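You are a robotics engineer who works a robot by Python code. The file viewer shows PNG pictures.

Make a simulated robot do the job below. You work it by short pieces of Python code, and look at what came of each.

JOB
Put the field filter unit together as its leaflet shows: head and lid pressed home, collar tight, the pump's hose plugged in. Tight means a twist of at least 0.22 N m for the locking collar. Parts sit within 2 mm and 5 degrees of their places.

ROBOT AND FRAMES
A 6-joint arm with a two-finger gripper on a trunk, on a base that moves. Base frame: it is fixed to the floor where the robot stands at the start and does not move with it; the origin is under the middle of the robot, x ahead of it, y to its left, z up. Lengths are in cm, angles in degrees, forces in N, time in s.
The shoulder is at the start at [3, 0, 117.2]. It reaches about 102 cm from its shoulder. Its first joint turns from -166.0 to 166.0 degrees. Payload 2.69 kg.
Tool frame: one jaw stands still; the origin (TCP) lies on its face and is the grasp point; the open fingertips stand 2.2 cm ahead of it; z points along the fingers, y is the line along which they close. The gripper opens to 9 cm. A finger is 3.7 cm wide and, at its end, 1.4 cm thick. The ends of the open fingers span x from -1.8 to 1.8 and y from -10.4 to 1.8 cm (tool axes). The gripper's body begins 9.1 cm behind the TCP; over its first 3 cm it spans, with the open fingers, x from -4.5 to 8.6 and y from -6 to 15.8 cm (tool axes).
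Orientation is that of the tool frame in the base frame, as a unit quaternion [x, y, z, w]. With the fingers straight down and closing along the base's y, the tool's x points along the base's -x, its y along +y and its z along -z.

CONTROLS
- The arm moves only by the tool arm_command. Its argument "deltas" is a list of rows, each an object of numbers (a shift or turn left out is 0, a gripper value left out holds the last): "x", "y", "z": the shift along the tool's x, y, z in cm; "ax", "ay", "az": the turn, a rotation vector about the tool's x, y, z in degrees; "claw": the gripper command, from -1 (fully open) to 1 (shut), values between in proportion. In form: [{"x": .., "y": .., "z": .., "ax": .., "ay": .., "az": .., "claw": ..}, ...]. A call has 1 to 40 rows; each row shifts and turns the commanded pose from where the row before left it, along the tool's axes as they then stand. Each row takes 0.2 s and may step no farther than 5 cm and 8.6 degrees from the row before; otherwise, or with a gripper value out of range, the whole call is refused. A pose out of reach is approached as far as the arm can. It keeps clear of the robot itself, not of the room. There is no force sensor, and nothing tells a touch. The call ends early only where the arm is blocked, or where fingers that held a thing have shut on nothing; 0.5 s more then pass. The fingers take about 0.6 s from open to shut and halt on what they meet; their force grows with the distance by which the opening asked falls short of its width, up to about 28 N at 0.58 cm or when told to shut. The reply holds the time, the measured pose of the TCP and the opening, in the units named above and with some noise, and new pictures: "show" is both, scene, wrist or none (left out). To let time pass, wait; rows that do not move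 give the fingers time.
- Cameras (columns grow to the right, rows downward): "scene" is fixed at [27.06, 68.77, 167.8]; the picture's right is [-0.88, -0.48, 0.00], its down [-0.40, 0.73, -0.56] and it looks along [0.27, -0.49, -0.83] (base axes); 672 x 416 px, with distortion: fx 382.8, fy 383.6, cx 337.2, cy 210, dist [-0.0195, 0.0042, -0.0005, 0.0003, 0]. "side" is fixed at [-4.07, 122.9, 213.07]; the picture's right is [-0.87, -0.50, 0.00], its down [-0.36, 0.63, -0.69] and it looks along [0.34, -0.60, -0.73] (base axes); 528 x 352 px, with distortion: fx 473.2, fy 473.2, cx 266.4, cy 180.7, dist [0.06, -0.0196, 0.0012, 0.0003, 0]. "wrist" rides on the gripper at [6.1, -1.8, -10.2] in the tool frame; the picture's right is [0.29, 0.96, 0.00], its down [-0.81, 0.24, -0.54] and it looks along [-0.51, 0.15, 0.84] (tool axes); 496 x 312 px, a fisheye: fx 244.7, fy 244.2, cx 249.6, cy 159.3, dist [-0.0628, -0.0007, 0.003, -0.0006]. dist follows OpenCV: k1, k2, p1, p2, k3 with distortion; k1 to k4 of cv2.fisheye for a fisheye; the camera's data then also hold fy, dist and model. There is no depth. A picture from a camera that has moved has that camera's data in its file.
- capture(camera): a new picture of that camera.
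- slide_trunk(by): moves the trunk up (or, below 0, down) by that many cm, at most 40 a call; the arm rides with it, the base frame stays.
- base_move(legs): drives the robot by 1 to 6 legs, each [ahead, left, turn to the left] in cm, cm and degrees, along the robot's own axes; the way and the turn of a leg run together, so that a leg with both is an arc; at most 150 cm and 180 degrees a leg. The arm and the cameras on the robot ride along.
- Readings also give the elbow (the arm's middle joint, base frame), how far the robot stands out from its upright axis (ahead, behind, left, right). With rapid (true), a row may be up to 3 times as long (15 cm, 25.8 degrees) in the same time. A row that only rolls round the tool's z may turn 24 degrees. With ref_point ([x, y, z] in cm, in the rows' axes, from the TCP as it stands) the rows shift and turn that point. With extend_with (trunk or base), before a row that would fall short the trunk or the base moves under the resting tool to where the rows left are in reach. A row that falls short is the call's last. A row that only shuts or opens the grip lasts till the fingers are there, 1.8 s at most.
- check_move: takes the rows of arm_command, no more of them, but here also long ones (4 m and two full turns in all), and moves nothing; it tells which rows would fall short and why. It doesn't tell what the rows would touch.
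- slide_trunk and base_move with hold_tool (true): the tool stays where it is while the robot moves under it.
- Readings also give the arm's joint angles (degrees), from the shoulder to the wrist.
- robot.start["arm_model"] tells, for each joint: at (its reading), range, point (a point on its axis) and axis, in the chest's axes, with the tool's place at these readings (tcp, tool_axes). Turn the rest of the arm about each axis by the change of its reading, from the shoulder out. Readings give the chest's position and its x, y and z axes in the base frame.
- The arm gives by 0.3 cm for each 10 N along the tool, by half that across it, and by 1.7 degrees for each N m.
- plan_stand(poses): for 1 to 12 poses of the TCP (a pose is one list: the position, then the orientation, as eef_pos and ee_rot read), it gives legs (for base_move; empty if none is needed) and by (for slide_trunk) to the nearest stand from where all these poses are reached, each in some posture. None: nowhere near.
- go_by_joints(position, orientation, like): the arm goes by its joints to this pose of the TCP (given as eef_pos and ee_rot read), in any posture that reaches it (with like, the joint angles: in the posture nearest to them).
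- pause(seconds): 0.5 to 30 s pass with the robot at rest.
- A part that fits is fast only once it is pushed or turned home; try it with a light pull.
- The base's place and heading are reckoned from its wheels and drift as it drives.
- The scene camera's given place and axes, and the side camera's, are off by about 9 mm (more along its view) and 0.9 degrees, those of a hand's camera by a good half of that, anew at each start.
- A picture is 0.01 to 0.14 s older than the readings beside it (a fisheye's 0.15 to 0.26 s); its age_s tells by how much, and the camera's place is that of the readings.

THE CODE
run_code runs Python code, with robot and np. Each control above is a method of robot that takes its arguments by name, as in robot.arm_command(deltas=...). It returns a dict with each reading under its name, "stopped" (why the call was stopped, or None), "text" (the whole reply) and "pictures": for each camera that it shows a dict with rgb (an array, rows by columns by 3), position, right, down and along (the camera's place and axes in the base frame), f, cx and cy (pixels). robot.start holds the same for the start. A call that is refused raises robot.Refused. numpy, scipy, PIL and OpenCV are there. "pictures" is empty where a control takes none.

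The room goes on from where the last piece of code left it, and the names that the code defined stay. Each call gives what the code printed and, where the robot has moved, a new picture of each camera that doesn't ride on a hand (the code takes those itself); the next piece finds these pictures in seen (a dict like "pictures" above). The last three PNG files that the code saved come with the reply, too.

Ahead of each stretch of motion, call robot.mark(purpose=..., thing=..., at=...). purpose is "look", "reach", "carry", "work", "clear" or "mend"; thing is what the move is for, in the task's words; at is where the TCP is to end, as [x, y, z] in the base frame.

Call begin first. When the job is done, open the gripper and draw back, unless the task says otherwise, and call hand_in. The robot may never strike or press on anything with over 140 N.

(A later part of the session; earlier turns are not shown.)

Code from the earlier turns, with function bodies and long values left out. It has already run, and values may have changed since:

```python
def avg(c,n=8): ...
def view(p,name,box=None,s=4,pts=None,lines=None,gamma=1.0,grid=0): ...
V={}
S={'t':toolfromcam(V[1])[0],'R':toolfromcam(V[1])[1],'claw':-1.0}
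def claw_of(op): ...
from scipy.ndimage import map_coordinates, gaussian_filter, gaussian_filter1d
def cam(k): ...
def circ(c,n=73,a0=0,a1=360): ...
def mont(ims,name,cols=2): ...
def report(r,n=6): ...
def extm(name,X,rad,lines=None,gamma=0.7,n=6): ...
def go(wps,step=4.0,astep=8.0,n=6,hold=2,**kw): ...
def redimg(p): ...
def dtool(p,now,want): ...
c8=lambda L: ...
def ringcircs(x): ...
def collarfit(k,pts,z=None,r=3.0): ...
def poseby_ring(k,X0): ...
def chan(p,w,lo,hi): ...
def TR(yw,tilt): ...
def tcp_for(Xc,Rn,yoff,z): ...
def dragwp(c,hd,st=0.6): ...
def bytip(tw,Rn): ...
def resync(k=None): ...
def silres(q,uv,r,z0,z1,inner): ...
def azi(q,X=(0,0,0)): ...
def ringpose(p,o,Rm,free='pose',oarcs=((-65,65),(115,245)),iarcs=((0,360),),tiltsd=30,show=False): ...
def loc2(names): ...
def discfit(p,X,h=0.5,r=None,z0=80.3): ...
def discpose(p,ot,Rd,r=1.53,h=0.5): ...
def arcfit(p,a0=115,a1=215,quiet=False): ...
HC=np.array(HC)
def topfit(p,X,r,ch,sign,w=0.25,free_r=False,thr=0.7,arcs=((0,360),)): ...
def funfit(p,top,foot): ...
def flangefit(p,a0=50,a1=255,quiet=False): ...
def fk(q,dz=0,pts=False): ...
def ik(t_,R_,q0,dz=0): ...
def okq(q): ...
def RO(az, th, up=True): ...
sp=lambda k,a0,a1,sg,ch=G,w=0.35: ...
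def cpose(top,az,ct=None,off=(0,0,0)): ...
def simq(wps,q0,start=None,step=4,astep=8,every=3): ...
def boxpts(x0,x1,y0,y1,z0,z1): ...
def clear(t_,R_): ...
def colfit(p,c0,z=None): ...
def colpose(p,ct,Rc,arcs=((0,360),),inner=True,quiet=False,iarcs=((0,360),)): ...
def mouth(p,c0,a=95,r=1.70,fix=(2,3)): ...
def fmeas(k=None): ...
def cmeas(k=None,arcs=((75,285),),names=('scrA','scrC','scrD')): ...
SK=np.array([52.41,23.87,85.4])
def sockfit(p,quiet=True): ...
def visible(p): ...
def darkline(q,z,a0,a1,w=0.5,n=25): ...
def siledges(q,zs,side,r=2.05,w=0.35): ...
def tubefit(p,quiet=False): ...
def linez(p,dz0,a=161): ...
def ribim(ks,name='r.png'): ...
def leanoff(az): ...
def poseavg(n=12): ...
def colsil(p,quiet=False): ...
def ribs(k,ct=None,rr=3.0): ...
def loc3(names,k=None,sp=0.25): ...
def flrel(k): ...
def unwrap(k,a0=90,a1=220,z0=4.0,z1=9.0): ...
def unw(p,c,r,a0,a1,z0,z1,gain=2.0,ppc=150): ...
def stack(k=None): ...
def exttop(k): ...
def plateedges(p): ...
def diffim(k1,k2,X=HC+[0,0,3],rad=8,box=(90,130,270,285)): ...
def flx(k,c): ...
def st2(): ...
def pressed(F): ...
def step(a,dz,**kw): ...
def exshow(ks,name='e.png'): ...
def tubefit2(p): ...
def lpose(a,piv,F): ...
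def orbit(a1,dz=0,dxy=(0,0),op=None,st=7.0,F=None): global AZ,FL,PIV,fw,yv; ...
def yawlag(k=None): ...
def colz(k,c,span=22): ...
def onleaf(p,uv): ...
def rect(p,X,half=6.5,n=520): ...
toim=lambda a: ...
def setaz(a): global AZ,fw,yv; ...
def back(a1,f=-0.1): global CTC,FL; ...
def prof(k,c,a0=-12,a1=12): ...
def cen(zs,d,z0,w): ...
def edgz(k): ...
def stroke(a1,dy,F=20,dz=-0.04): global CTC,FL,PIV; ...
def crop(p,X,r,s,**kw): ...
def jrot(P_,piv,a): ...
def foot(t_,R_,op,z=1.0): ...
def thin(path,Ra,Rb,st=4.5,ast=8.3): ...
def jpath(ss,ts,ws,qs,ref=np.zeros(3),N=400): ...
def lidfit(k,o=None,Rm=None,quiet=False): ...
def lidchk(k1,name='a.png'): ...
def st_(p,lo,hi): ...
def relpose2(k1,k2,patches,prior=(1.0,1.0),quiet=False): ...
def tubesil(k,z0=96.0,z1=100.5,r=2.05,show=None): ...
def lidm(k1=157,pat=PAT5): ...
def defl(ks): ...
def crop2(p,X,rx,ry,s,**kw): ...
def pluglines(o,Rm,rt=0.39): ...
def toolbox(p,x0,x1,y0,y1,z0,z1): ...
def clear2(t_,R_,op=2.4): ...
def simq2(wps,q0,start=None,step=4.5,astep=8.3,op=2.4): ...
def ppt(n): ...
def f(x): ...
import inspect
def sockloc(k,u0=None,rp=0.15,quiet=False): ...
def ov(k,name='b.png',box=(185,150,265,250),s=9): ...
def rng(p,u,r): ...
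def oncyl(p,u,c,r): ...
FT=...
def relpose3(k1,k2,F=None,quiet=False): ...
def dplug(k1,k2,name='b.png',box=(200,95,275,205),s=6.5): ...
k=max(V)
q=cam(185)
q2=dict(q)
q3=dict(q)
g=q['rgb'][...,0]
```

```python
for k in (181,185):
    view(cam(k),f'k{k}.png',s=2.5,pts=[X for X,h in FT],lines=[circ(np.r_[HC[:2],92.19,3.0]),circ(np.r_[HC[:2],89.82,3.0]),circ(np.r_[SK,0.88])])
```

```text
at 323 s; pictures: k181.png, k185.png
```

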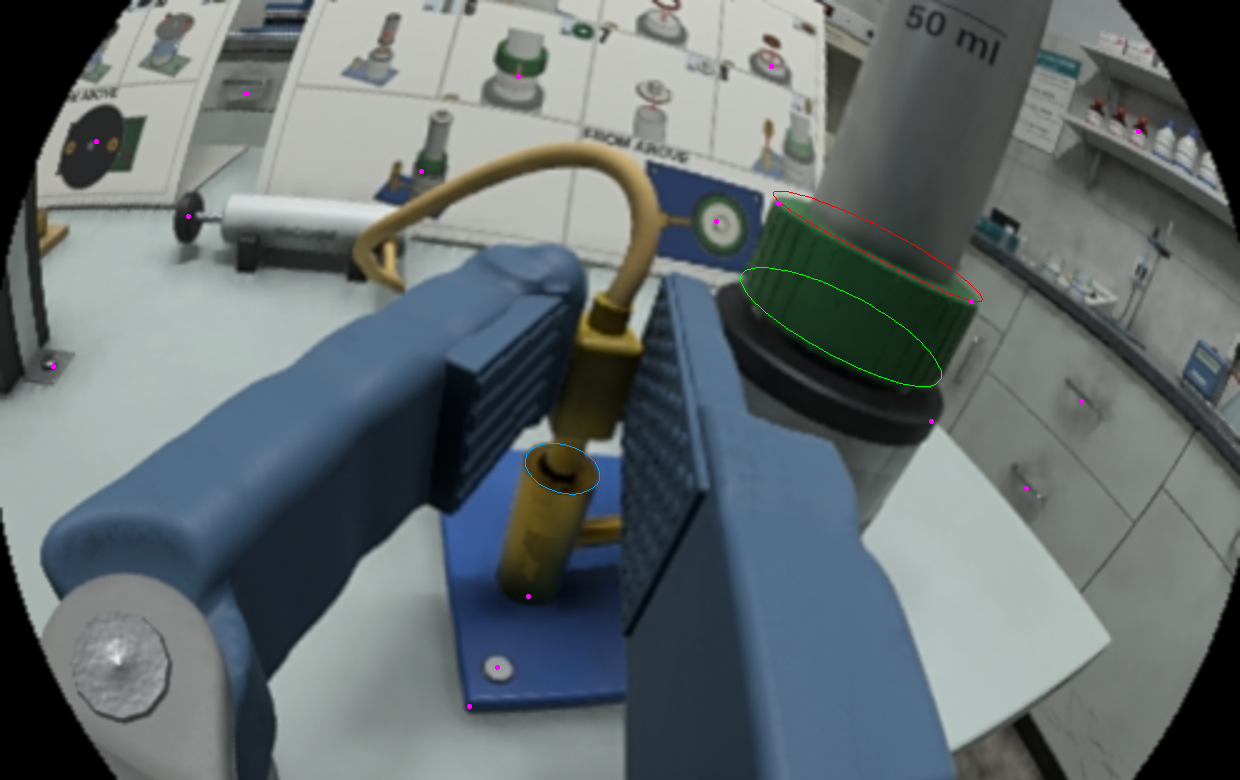

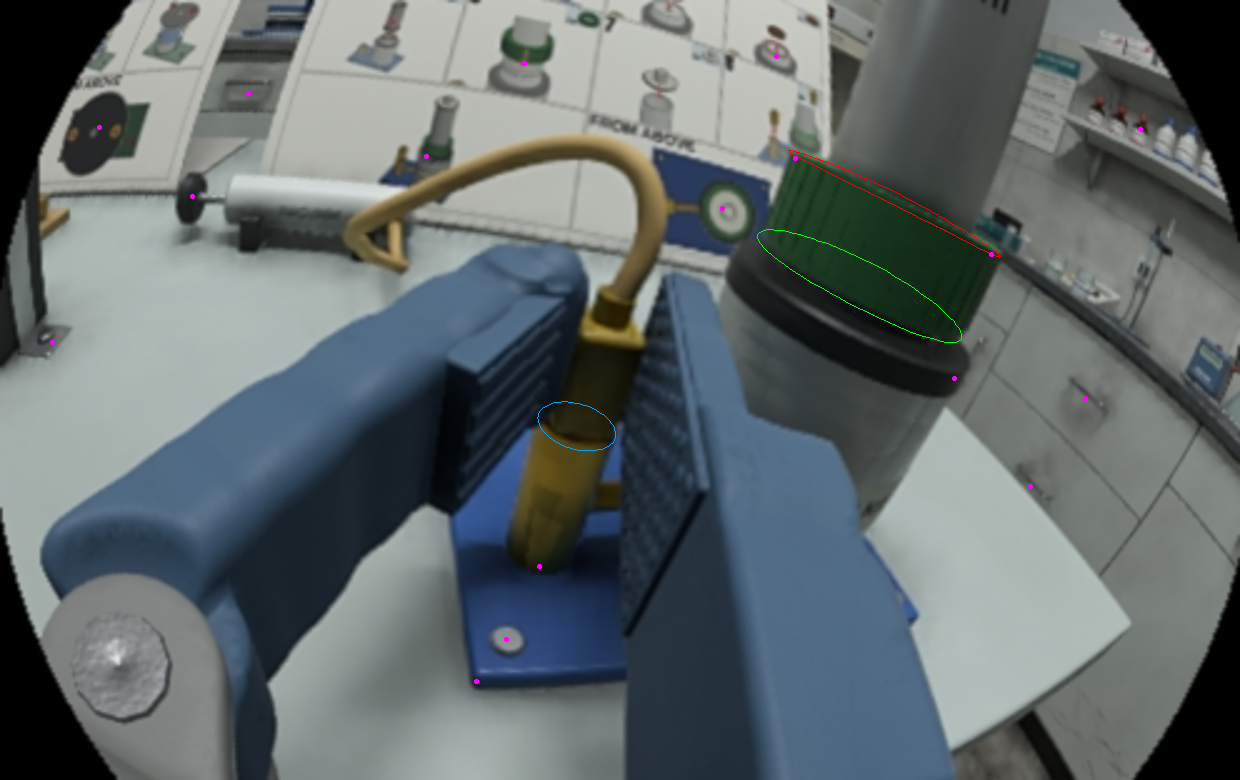

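```python
robot.mark(purpose="work",thing="pump's hose plug",at=[51.15,23.4,87.1])
go([(S['t']+[-0.02,0.01,0.48],None,None,0.24)],hold=4,n=16)
k=max(V); relpose3(185,k); dplug(185,k,s=4.5)
def zz(ks,name='a.png'):
    ims=[]
    for k in ks:
        q=cam(k); q['rgb']=np.clip(q['rgb']*2.6,0,255); ims.append(view(q,None,box=(205,150,255,190),s=13,grid=5))
    mont(ims,name)
zz([185,k])
```

```text
V186 time 324.8 stopped=None op=1.34 cmd=[51.127 23.389 86.88 ] model=[51.194 23.576 86.948] cam-model=[-0.228  0.167 -0.005] read-model=[-0.194 -0.026 -0.068] rot err=[ 0.08  -0.183  0.729] J=[-18.4, 77.8, 0.0, 130.2, -141.7, 113.1, 17.1] trunk=[-24.0, 30.0]
   lean [0.0032, 0.001, 1.0]
185 186 tip moved [-0.014  0.002 -0.002] cmd [-0.02  0.01  0.48] drot [-0.027  0.748 -0.142] res 0.121 0.57 n 17 tip-SK [-0.021  0.079 -1.053]
boot [ 0.04 -0.29]
top [-0.    0.03]
corner [ 0.11 -0.6 ]
mfinger [ 0.12 -0.23]
ffinger [ 0.16 -0.12]
at 325 s; pictures: scene, side, b.png, a.png
```

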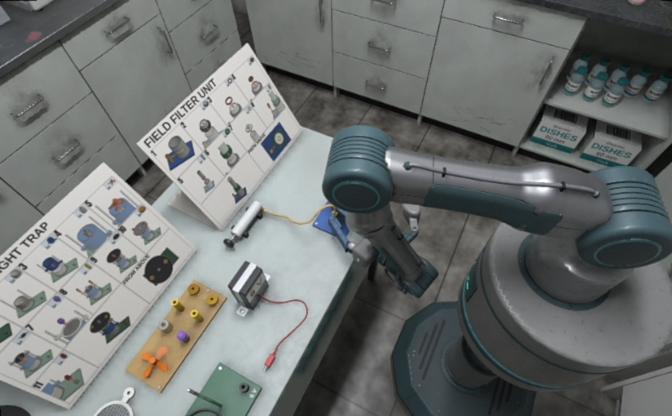

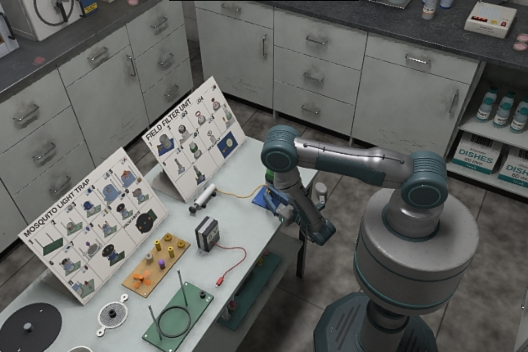

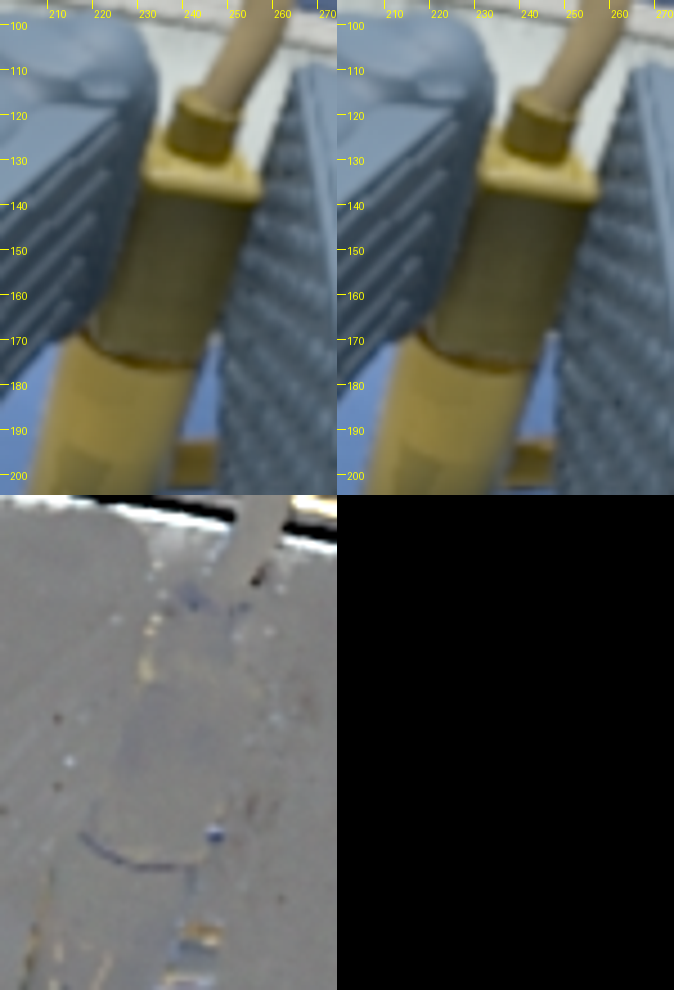

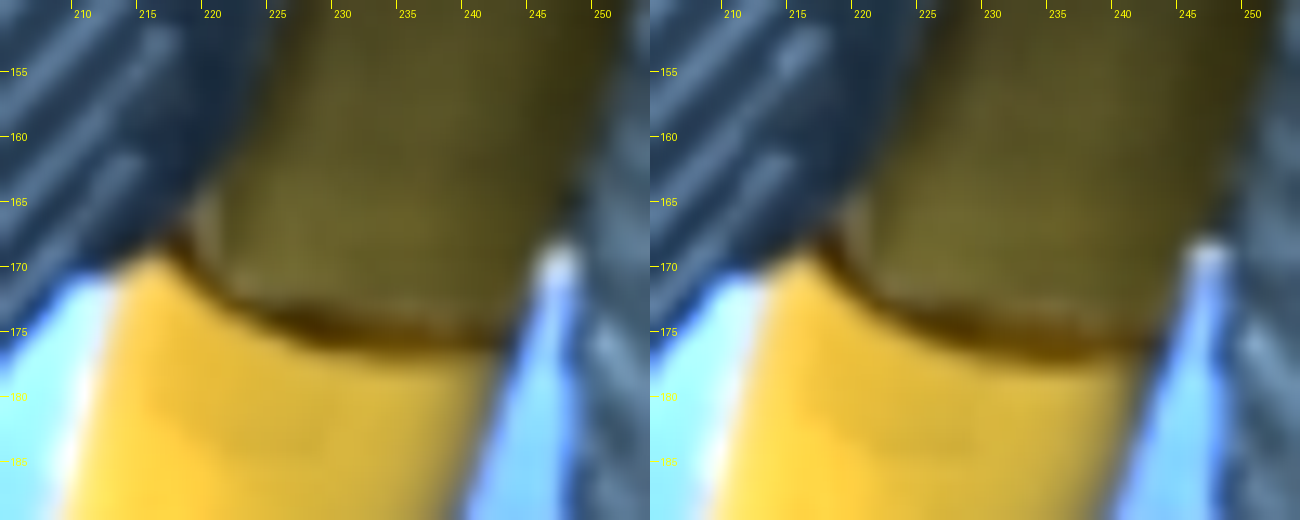

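```python
go([(S['t']+[0,0,0.12],None)],hold=4,n=16)
k=max(V); relpose3(186,k); dplug(186,k,s=4.5); zz([186,k])
```

```text
V187 time 325.9 stopped=None op=1.34 cmd=[51.127 23.389 87.   ] model=[51.194 23.576 87.068] cam-model=[-0.228  0.165 -0.124] read-model=[-0.194 -0.026 -0.188] rot err=[ 0.074 -0.19   0.723] J=[-18.4, 77.8, 0.0, 130.2, -141.7, 113.1, 17.1] trunk=[-24.0, 30.0]
   lean [0.0032, 0.001, 1.0]
186 187 tip moved [-0.001  0.001  0.002] cmd [0.   0.   0.12] drot [-0.006 -0.009 -0.009] res 0.012 0.06 n 17 tip-SK [-0.022  0.079 -1.051]
boot [ 0.05 -0.16]
top [0.02 0.01]
corner [ 0.12 -0.57]
mfinger [-0.1   0.05]
ffinger [0.07 0.23]
at 326 s; pictures: scene, side, b.png, a.png
```

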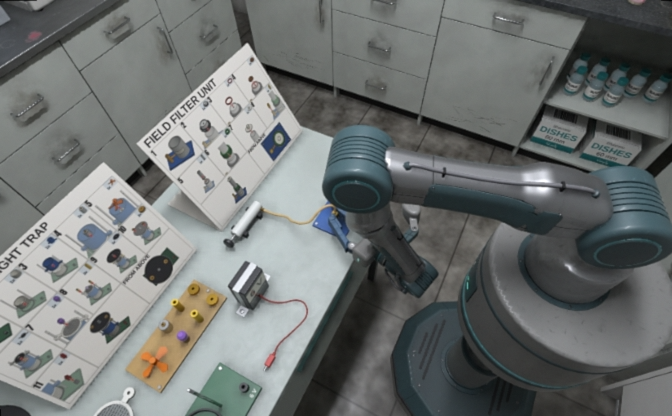

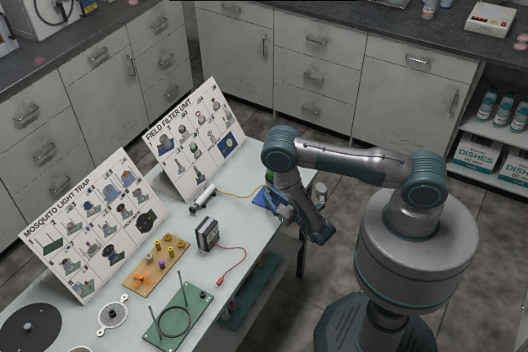

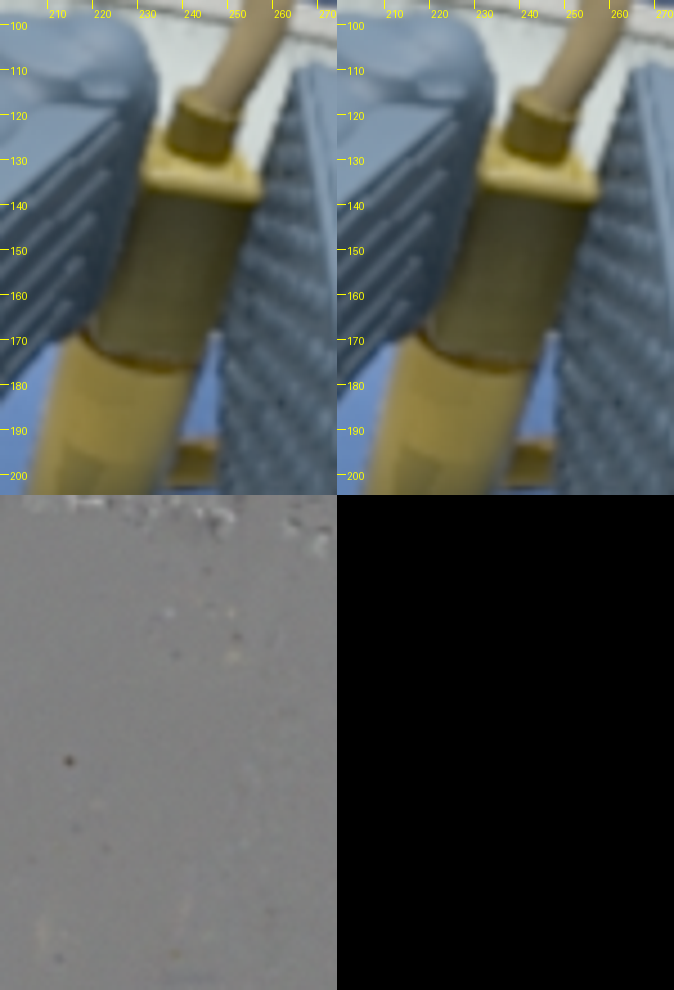

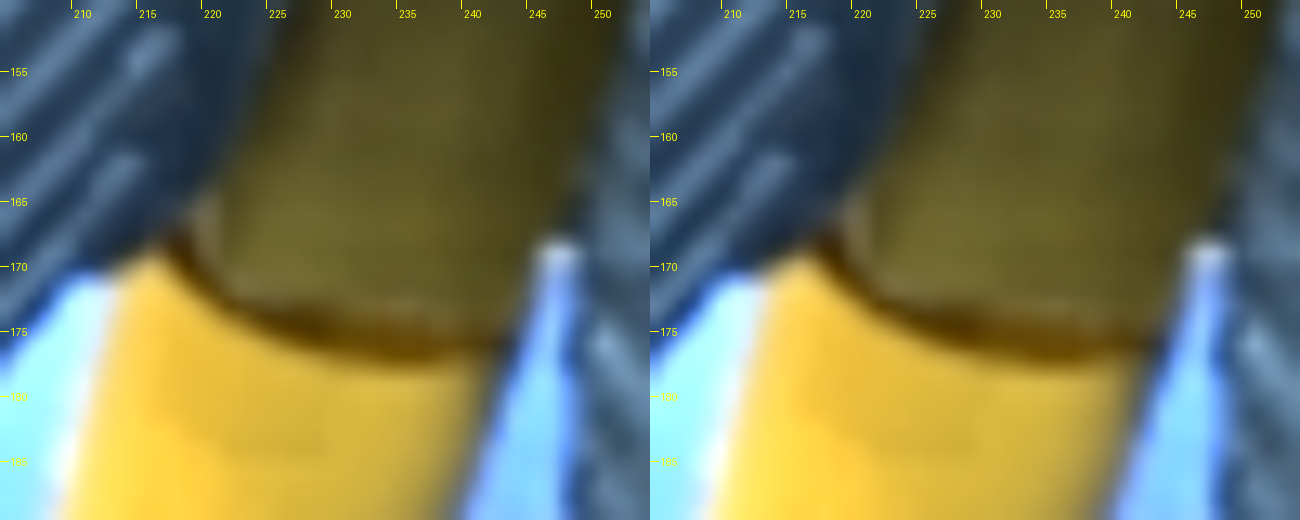

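```python
go([(S['t']+[0,0,0.09],None)],hold=4,n=16)
k=max(V); relpose3(186,k); dplug(186,k,s=4.5); zz([186,k])
```

```text
V188 time 327.0 stopped=None op=1.34 cmd=[51.127 23.389 87.09 ] model=[51.194 23.576 87.158] cam-model=[-0.227  0.164 -0.212] read-model=[-0.194 -0.026 -0.278] rot err=[ 0.073 -0.197  0.721] J=[-18.4, 77.8, 0.0, 130.2, -141.7, 113.1, 17.1] trunk=[-24.0, 30.0]
   lean [0.0032, 0.001, 1.0]
186 188 tip moved [-0.001 -0.     0.002] cmd [0.   0.   0.21] drot [-0.005 -0.015 -0.01 ] res 0.018 0.08 n 17 tip-SK [-0.022  0.078 -1.051]
boot [ 0.05 -0.17]
top [0.05 0.02]
corner [ 0.1  -0.52]
mfinger [-0.11  0.09]
ffinger [0.06 0.24]
at 327 s; pictures: scene, side, b.png, a.png
```

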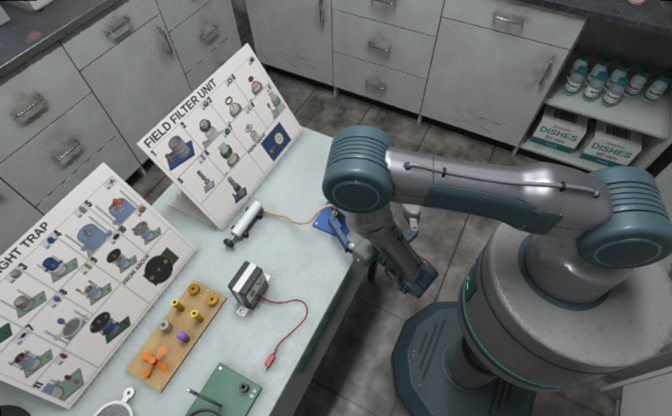

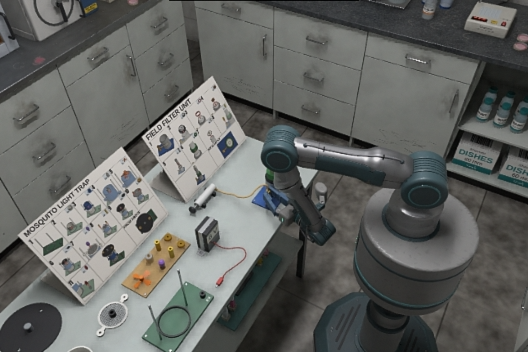

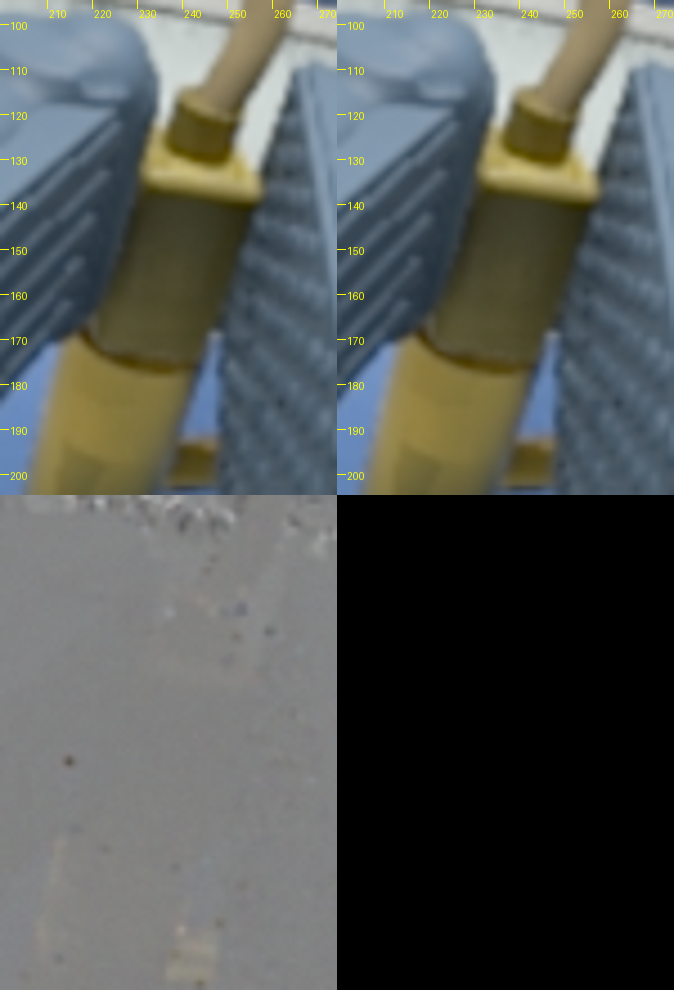

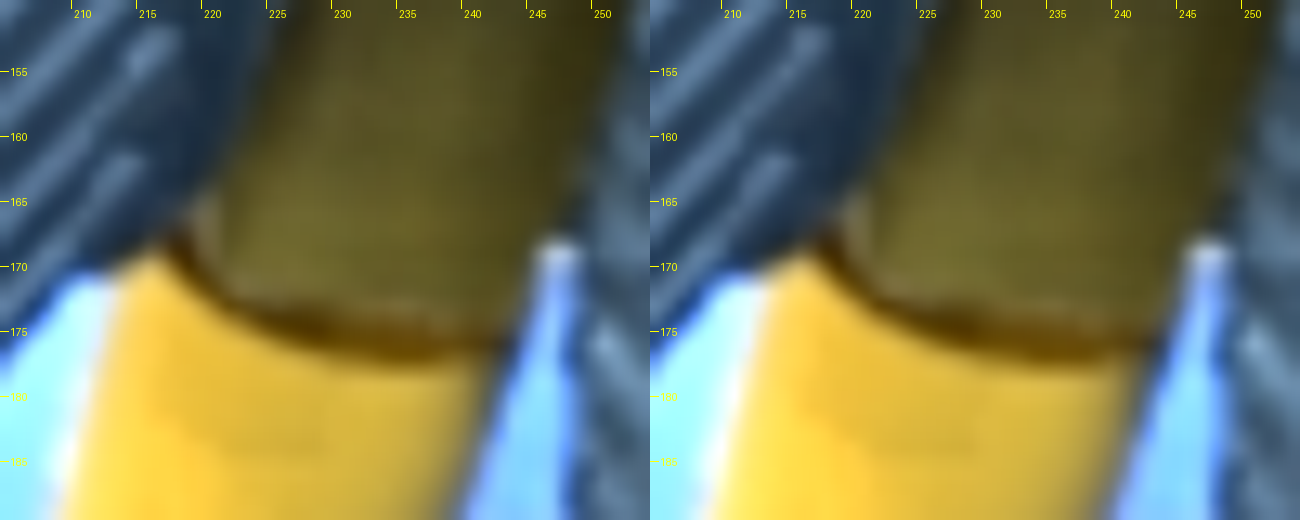

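```python
print(V[188]['r']['text'])
go([(S['t']+[0,0,0.14],None)],hold=3,n=16)
k=max(V); relpose3(186,k); dplug(186,k,s=4.5); zz([186,k])
```

```text
time_s: 327.0
eef_pos: [51.0, 23.55, 86.88]
ee_rot: [0.698, -0.1, 0.702, 0.1]
opening: 1.34
joint angles: [-18.4, 77.8, 0.0, 130.2, -141.7, 113.1, 17.1]
elbow: [41.03, 34.57, 121.77]
joints allow a turn about the tool's z of: [150.0, -70.0]
trunk travel left (down, up): [-24.0, 30.0]
robot x, y, heading: [-0.06, 22.42, -0.1]
stands out: [53.3, 27.0, 27.0, 27.0]
chest position: [0.32, 21.89, 117.03]
chest axes: [[1.0, 0.0004, -0.0032], [-0.0004, 1.0, -0.001], [0.0032, 0.001, 1.0]]
V189 time 327.9 stopped=None op=1.34 cmd=[51.127 23.389 87.23 ] model=[51.247 23.559 87.268] cam-model=[-0.132  0.043 -0.186] read-model=[-0.217  0.031 -0.368] rot err=[-0.069 -0.042  0.64 ] J=[-18.6, 77.6, 0.0, 130.5, -141.5, 112.9, 17.0] trunk=[-24.0, 30.0]
   lean [0.0038, 0.0008, 1.0]
186 189 tip moved [ 0.001 -0.006  0.057] cmd [0.   0.   0.35] drot [-0.095  0.167 -0.085] res 0.053 0.33 n 17 tip-SK [-0.02   0.072 -0.996]
boot [ 0.07 -0.16]
top [0.13 0.08]
corner [ 0.24 -0.77]
mfinger [-0.06  0.09]
ffinger [0.09 0.32]
at 328 s; pictures: scene, side, b.png, a.png
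```

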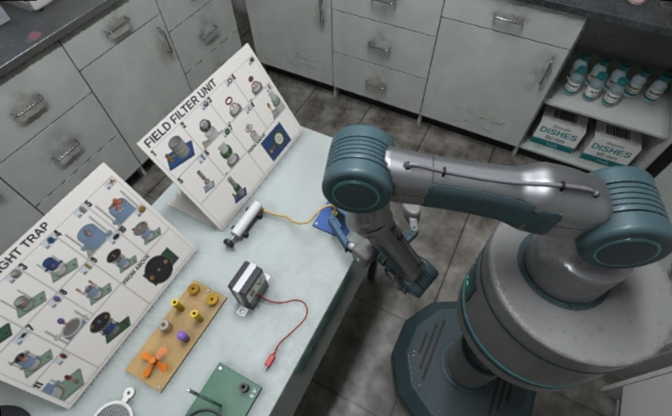

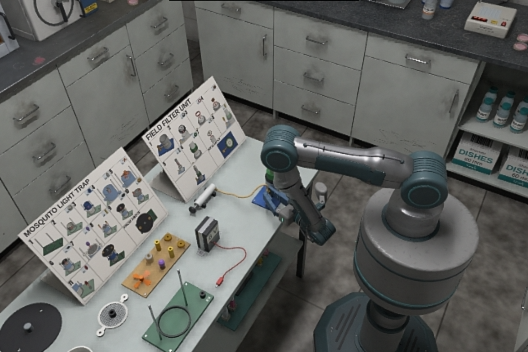

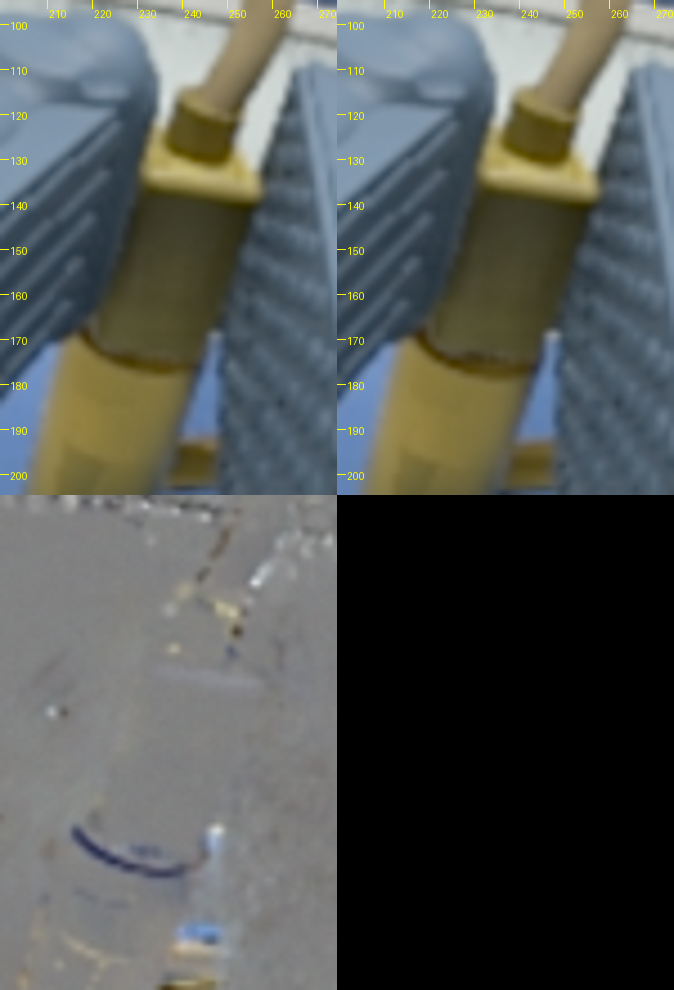

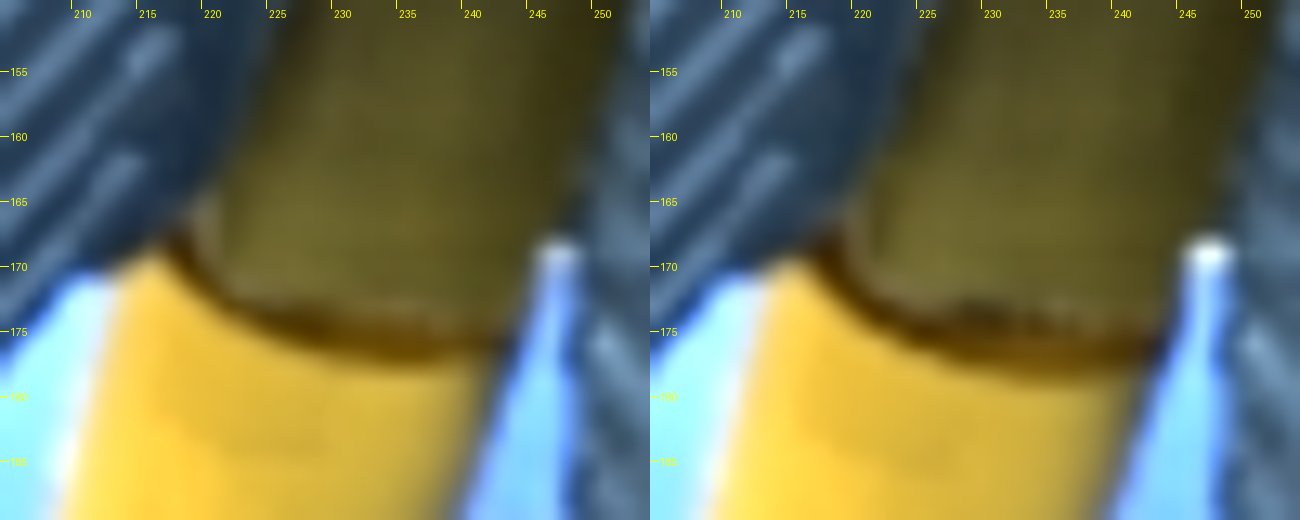

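```python
r=robot.pause(seconds=1.0); p=report(r,16); print(r['chest axes'][2])
k=max(V); relpose3(189,k); zz([189,k])
def rim(k):
    g=V[k]['rgb'][...,0]; out=[]
    for x in range(224,237,2):
        ys=np.arange(173,184,0.02); v=map_coordinates(g,[ys,x+0*ys],order=3); d=np.gradient(v); out.append(ys[d.argmax()])
    return np.mean(out).round(2)
print([(j,rim(j)) for j in range(185,k+1)])
```

```text
V190 time 328.9 stopped=None op=1.34 cmd=[51.127 23.389 87.23 ] model=[51.247 23.559 87.268] cam-model=[-0.128  0.045 -0.171] read-model=[-0.217  0.041 -0.348] rot err=[-0.079 -0.069  0.654] J=[-18.6, 77.6, 0.0, 130.5, -141.5, 112.9, 17.0] trunk=[-24.0, 30.0]
[0.0038, 0.0008, 1.0]
189 190 tip moved [0.007 0.002 0.025] cmd [0. 0. 0.] drot [-0.029 -0.065  0.01 ] res 0.03 0.13 n 17 tip-SK [-0.013  0.074 -0.971]
[(185, np.float64(176.34)), (186, np.float64(176.83)), (187, np.float64(176.79)), (188, np.float64(176.78)), (189, np.float64(177.92)), (190, np.float64(178.36))]
at 329 s; pictures: scene, side, a.png
```

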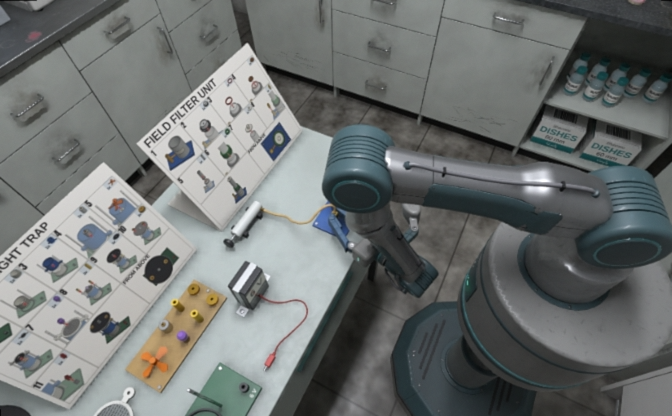

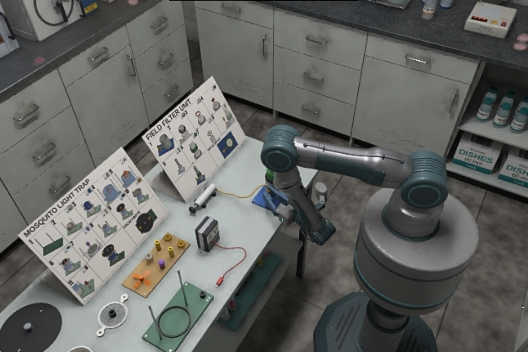

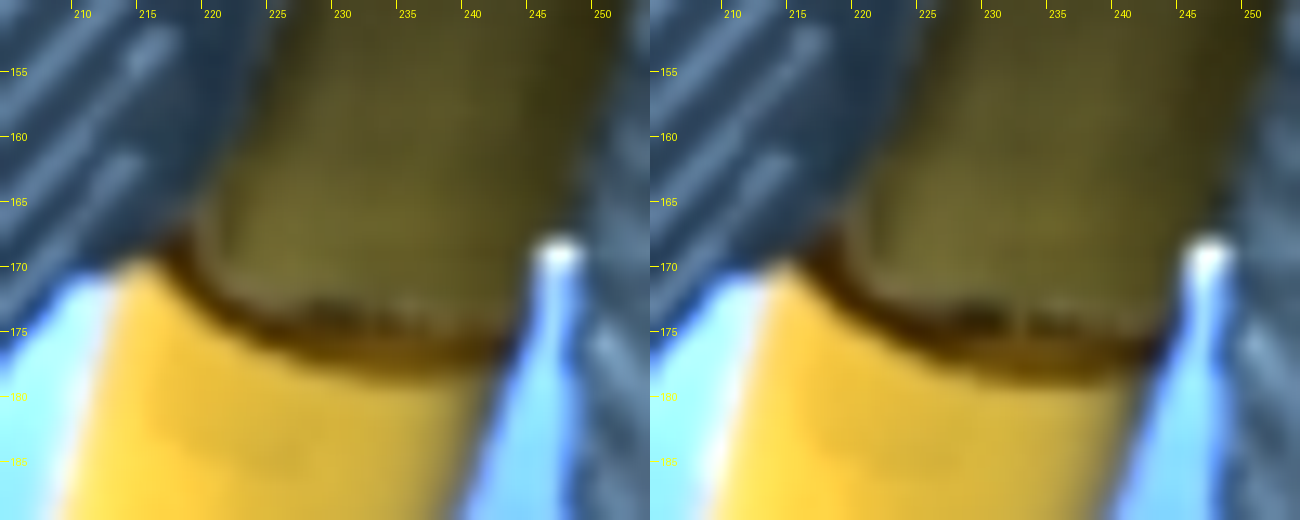

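```python
robot.mark(purpose="work",thing="pump's hose plug",at=[51.15,23.4,86.9])
go([([51.127,23.389,86.88],None,0.0,1),([51.15,23.385,86.25],None,None,0.16)],hold=5,n=20)
k=max(V); relpose3(185,k); dplug(185,k,s=4.5); zz([185,k]); print(rim(185),rim(k))
```

```text
V191 time 331.0 stopped=None op=1.3 cmd=[51.15  23.385 86.25 ] model=[51.045 23.554 86.421] cam-model=[-0.046  0.009  0.533] read-model=[ 0.005 -0.164  0.339] rot err=[-0.037 -1.296  0.678] J=[-18.4, 78.5, 0.0, 129.4, -141.5, 113.8, 17.3] trunk=[-24.0, 30.0]
   lean [0.0012, 0.0008, 1.0]
185 191 tip moved [0.017 0.006 0.016] cmd [ 0.003  0.006 -0.15 ] drot [ 0.001 -0.226 -0.15 ] res 0.058 0.17 n 17 tip-SK [ 0.01   0.083 -1.035]
boot [ 0.36 -0.05]
top [0.26 0.12]
corner [0.22 0.47]
mfinger [0.05 0.67]
ffinger [0.09 0.42]
176.34 176.45
at 331 s; pictures: scene, side, b.png, a.png
```

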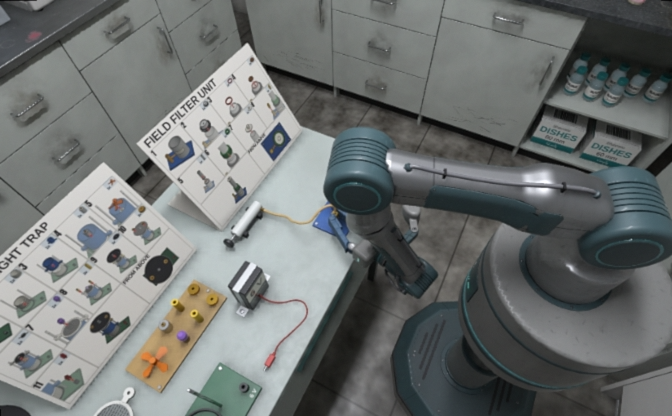

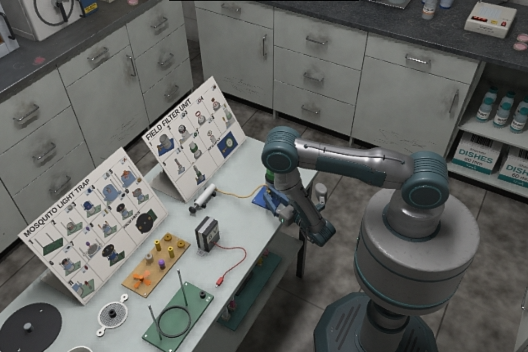

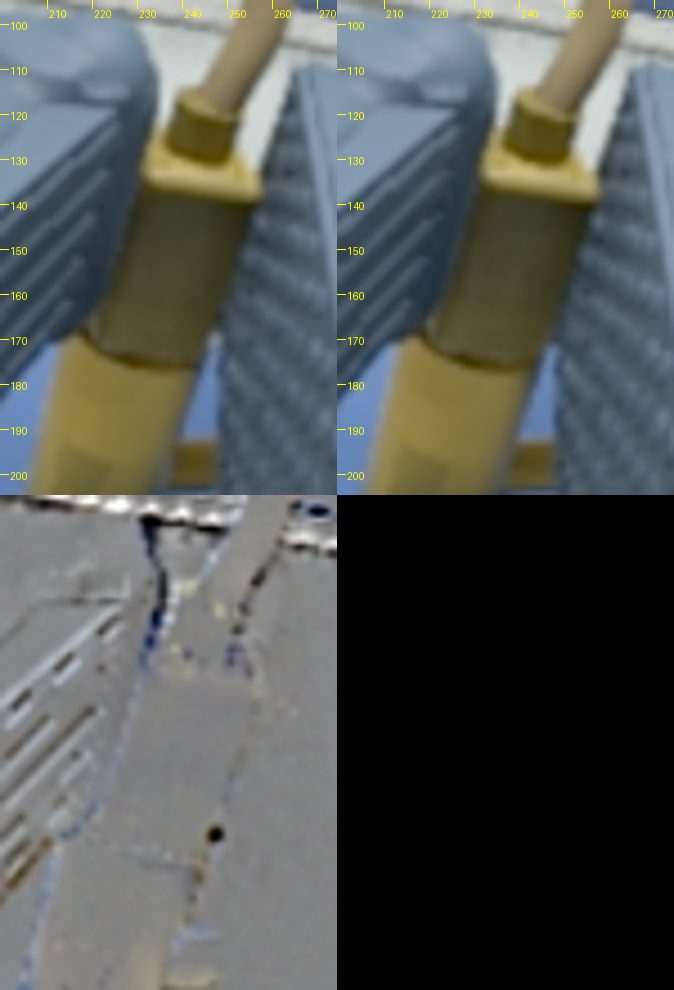

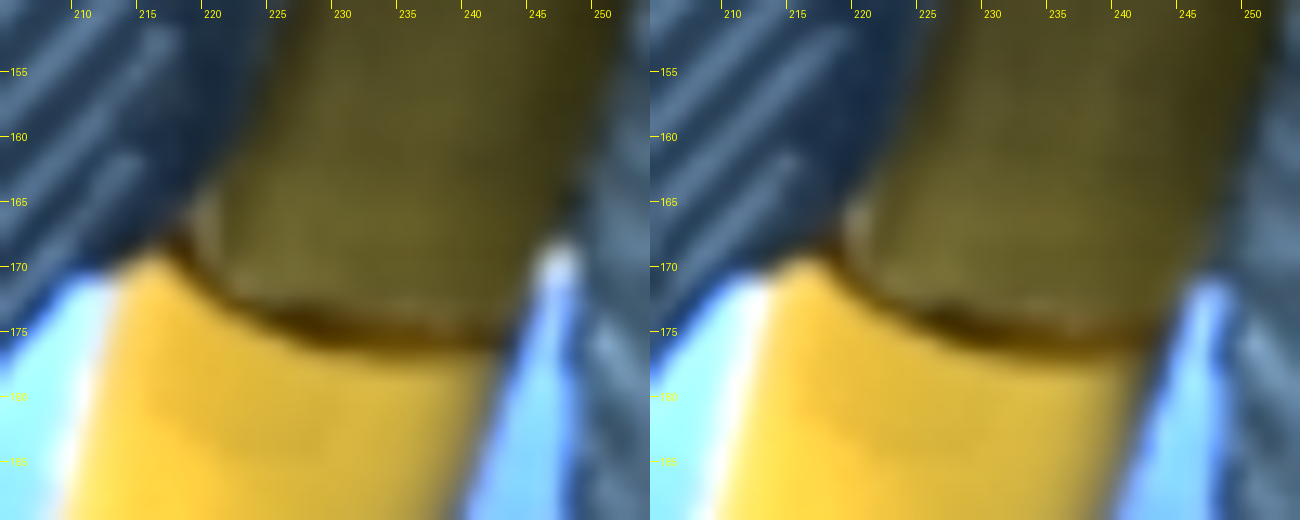

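```python
robot.mark(purpose="work",thing="pump's hose plug",at=[51.13,23.39,86.95])
go([([51.135,23.389,86.65],None,None,0.2),([51.127,23.389,86.96],None,None,0.11)],hold=4,n=20)
k=max(V); relpose3(186,k); dplug(186,k,s=4.5); zz([191,k]); print(rim(186),rim(191),rim(k))
```

```text
V192 time 333.1 stopped=None op=1.3 cmd=[51.127 23.389 86.96 ] model=[51.16  23.585 87.049] cam-model=[-0.229  0.072 -0.144] read-model=[-0.07  -0.205 -0.259] rot err=[ 0.193 -0.309  0.74 ] J=[-18.3, 77.9, 0.0, 130.2, -141.9, 113.2, 17.2] trunk=[-24.0, 30.0]
   lean [0.0028, 0.0011, 1.0]
186 192 tip moved [0.019 0.004 0.005] cmd [ 0.   -0.    0.08] drot [ 0.125 -0.12   0.096] res 0.034 0.1 n 17 tip-SK [-0.002  0.083 -1.048]
boot [ 0.33 -0.1 ]
top [0.28 0.11]
corner [0.34 0.94]
mfinger [0.38 0.32]
ffinger [0.06 0.33]
176.83 176.45 176.94
at 333 s; pictures: scene, side, b.png, a.png
```

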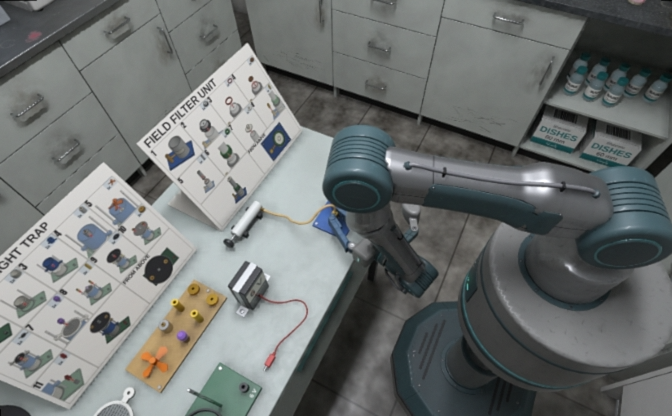

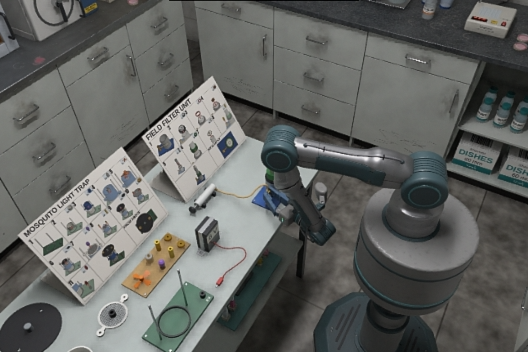

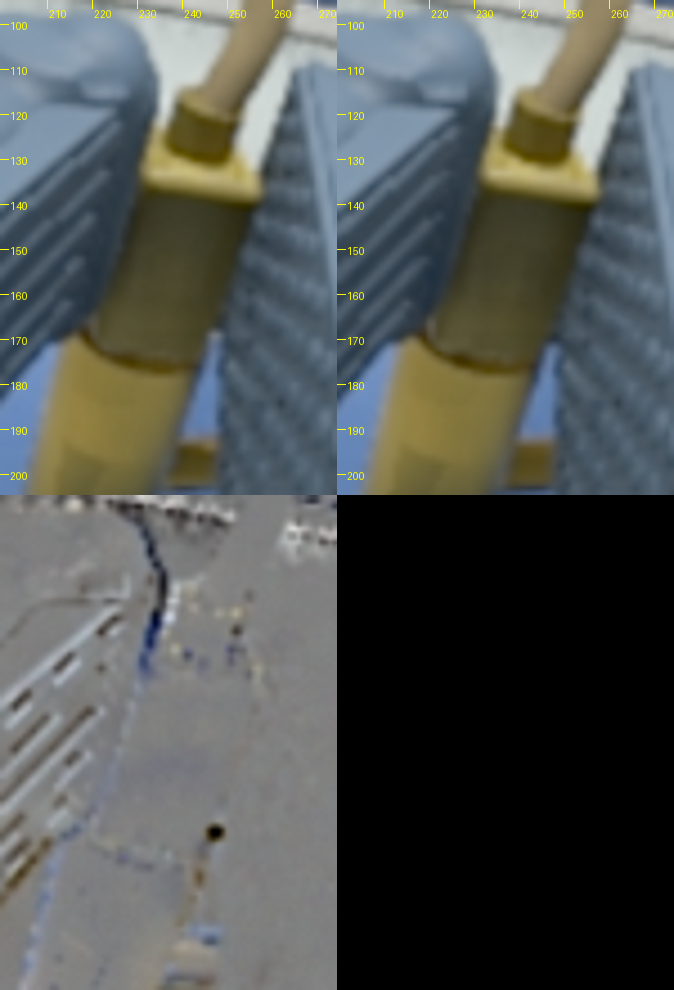

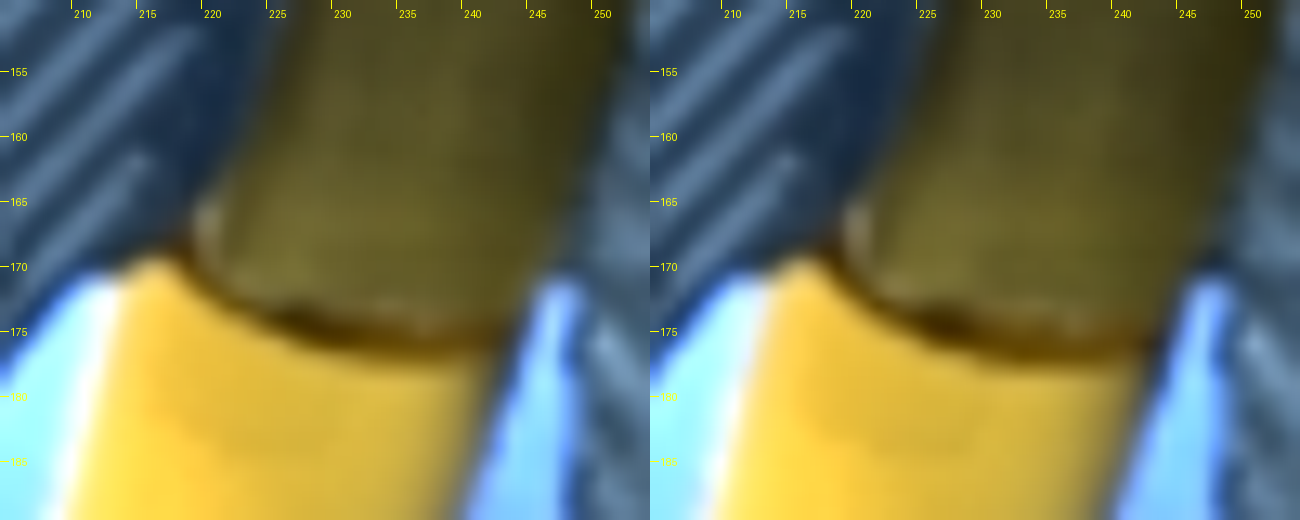

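```python
go([([51.127,23.389,87.06],None)],hold=4,n=20)
k=max(V); relpose3(192,k); zz([192,k]); print(rim(192),rim(k))
```

```text
V193 time 334.2 stopped=None op=1.3 cmd=[51.127 23.389 87.06 ] model=[51.194 23.576 87.128] cam-model=[-0.26   0.081 -0.225] read-model=[-0.094 -0.186 -0.328] rot err=[ 0.123 -0.209  0.667] J=[-18.4, 77.8, 0.0, 130.2, -141.8, 113.1, 17.1] trunk=[-24.0, 30.0]
   lean [0.0032, 0.001, 1.0]
192 193 tip moved [-0.004  0.     0.003] cmd [0.  0.  0.1] drot [-0.06   0.098 -0.067] res 0.039 0.11 n 17 tip-SK [-0.006  0.083 -1.045]
176.94 176.95
at 334 s; pictures: scene, side, a.png
```

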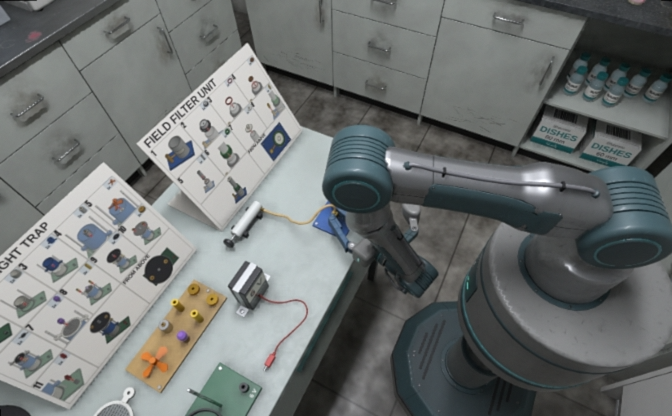

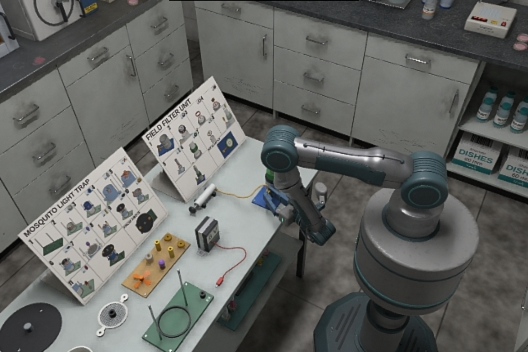

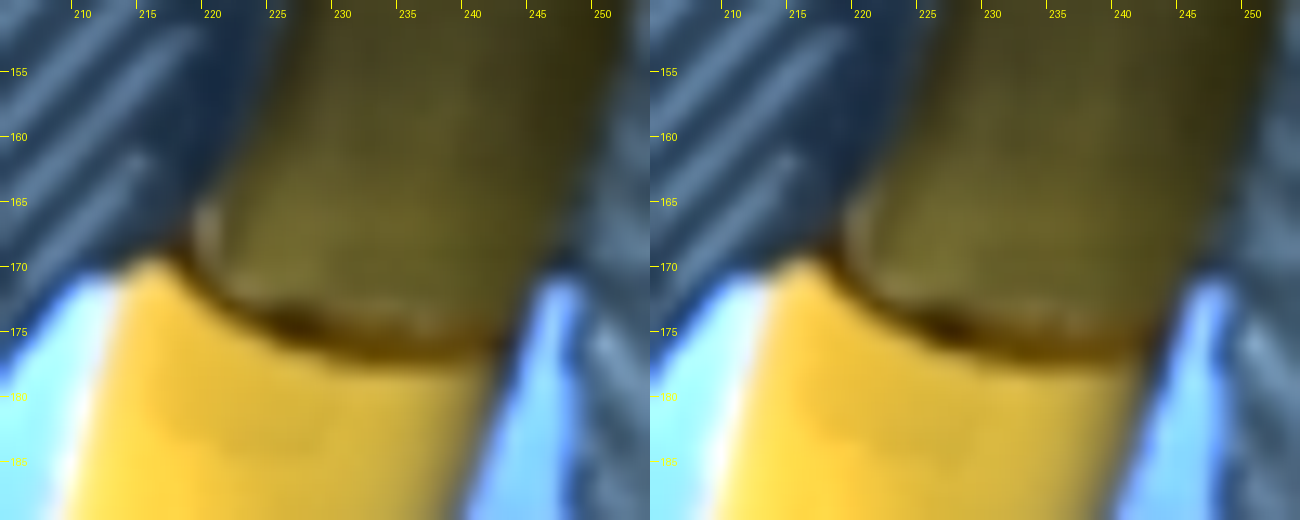

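```python
go([([51.127,23.389,87.12],None)],hold=4,n=20)
k=max(V); relpose3(192,k); zz([192,k]); print(rim(192),rim(k))
```

```text
V194 time 335.3 stopped=None op=1.3 cmd=[51.127 23.389 87.12 ] model=[51.221 23.576 87.173] cam-model=[-0.184  0.024 -0.216] read-model=[-0.121 -0.186 -0.363] rot err=[ 0.044 -0.129  0.672] J=[-18.4, 77.7, 0.0, 130.4, -141.7, 113.0, 17.1] trunk=[-24.0, 30.0]
   lean [0.0035, 0.001, 1.0]
192 194 tip moved [-0.005 -0.002  0.003] cmd [0.   0.   0.16] drot [-0.068  0.226 -0.09 ] res 0.043 0.17 n 17 tip-SK [-0.007  0.081 -1.045]
176.94 177.05
at 335 s; pictures: scene, side, a.png
```

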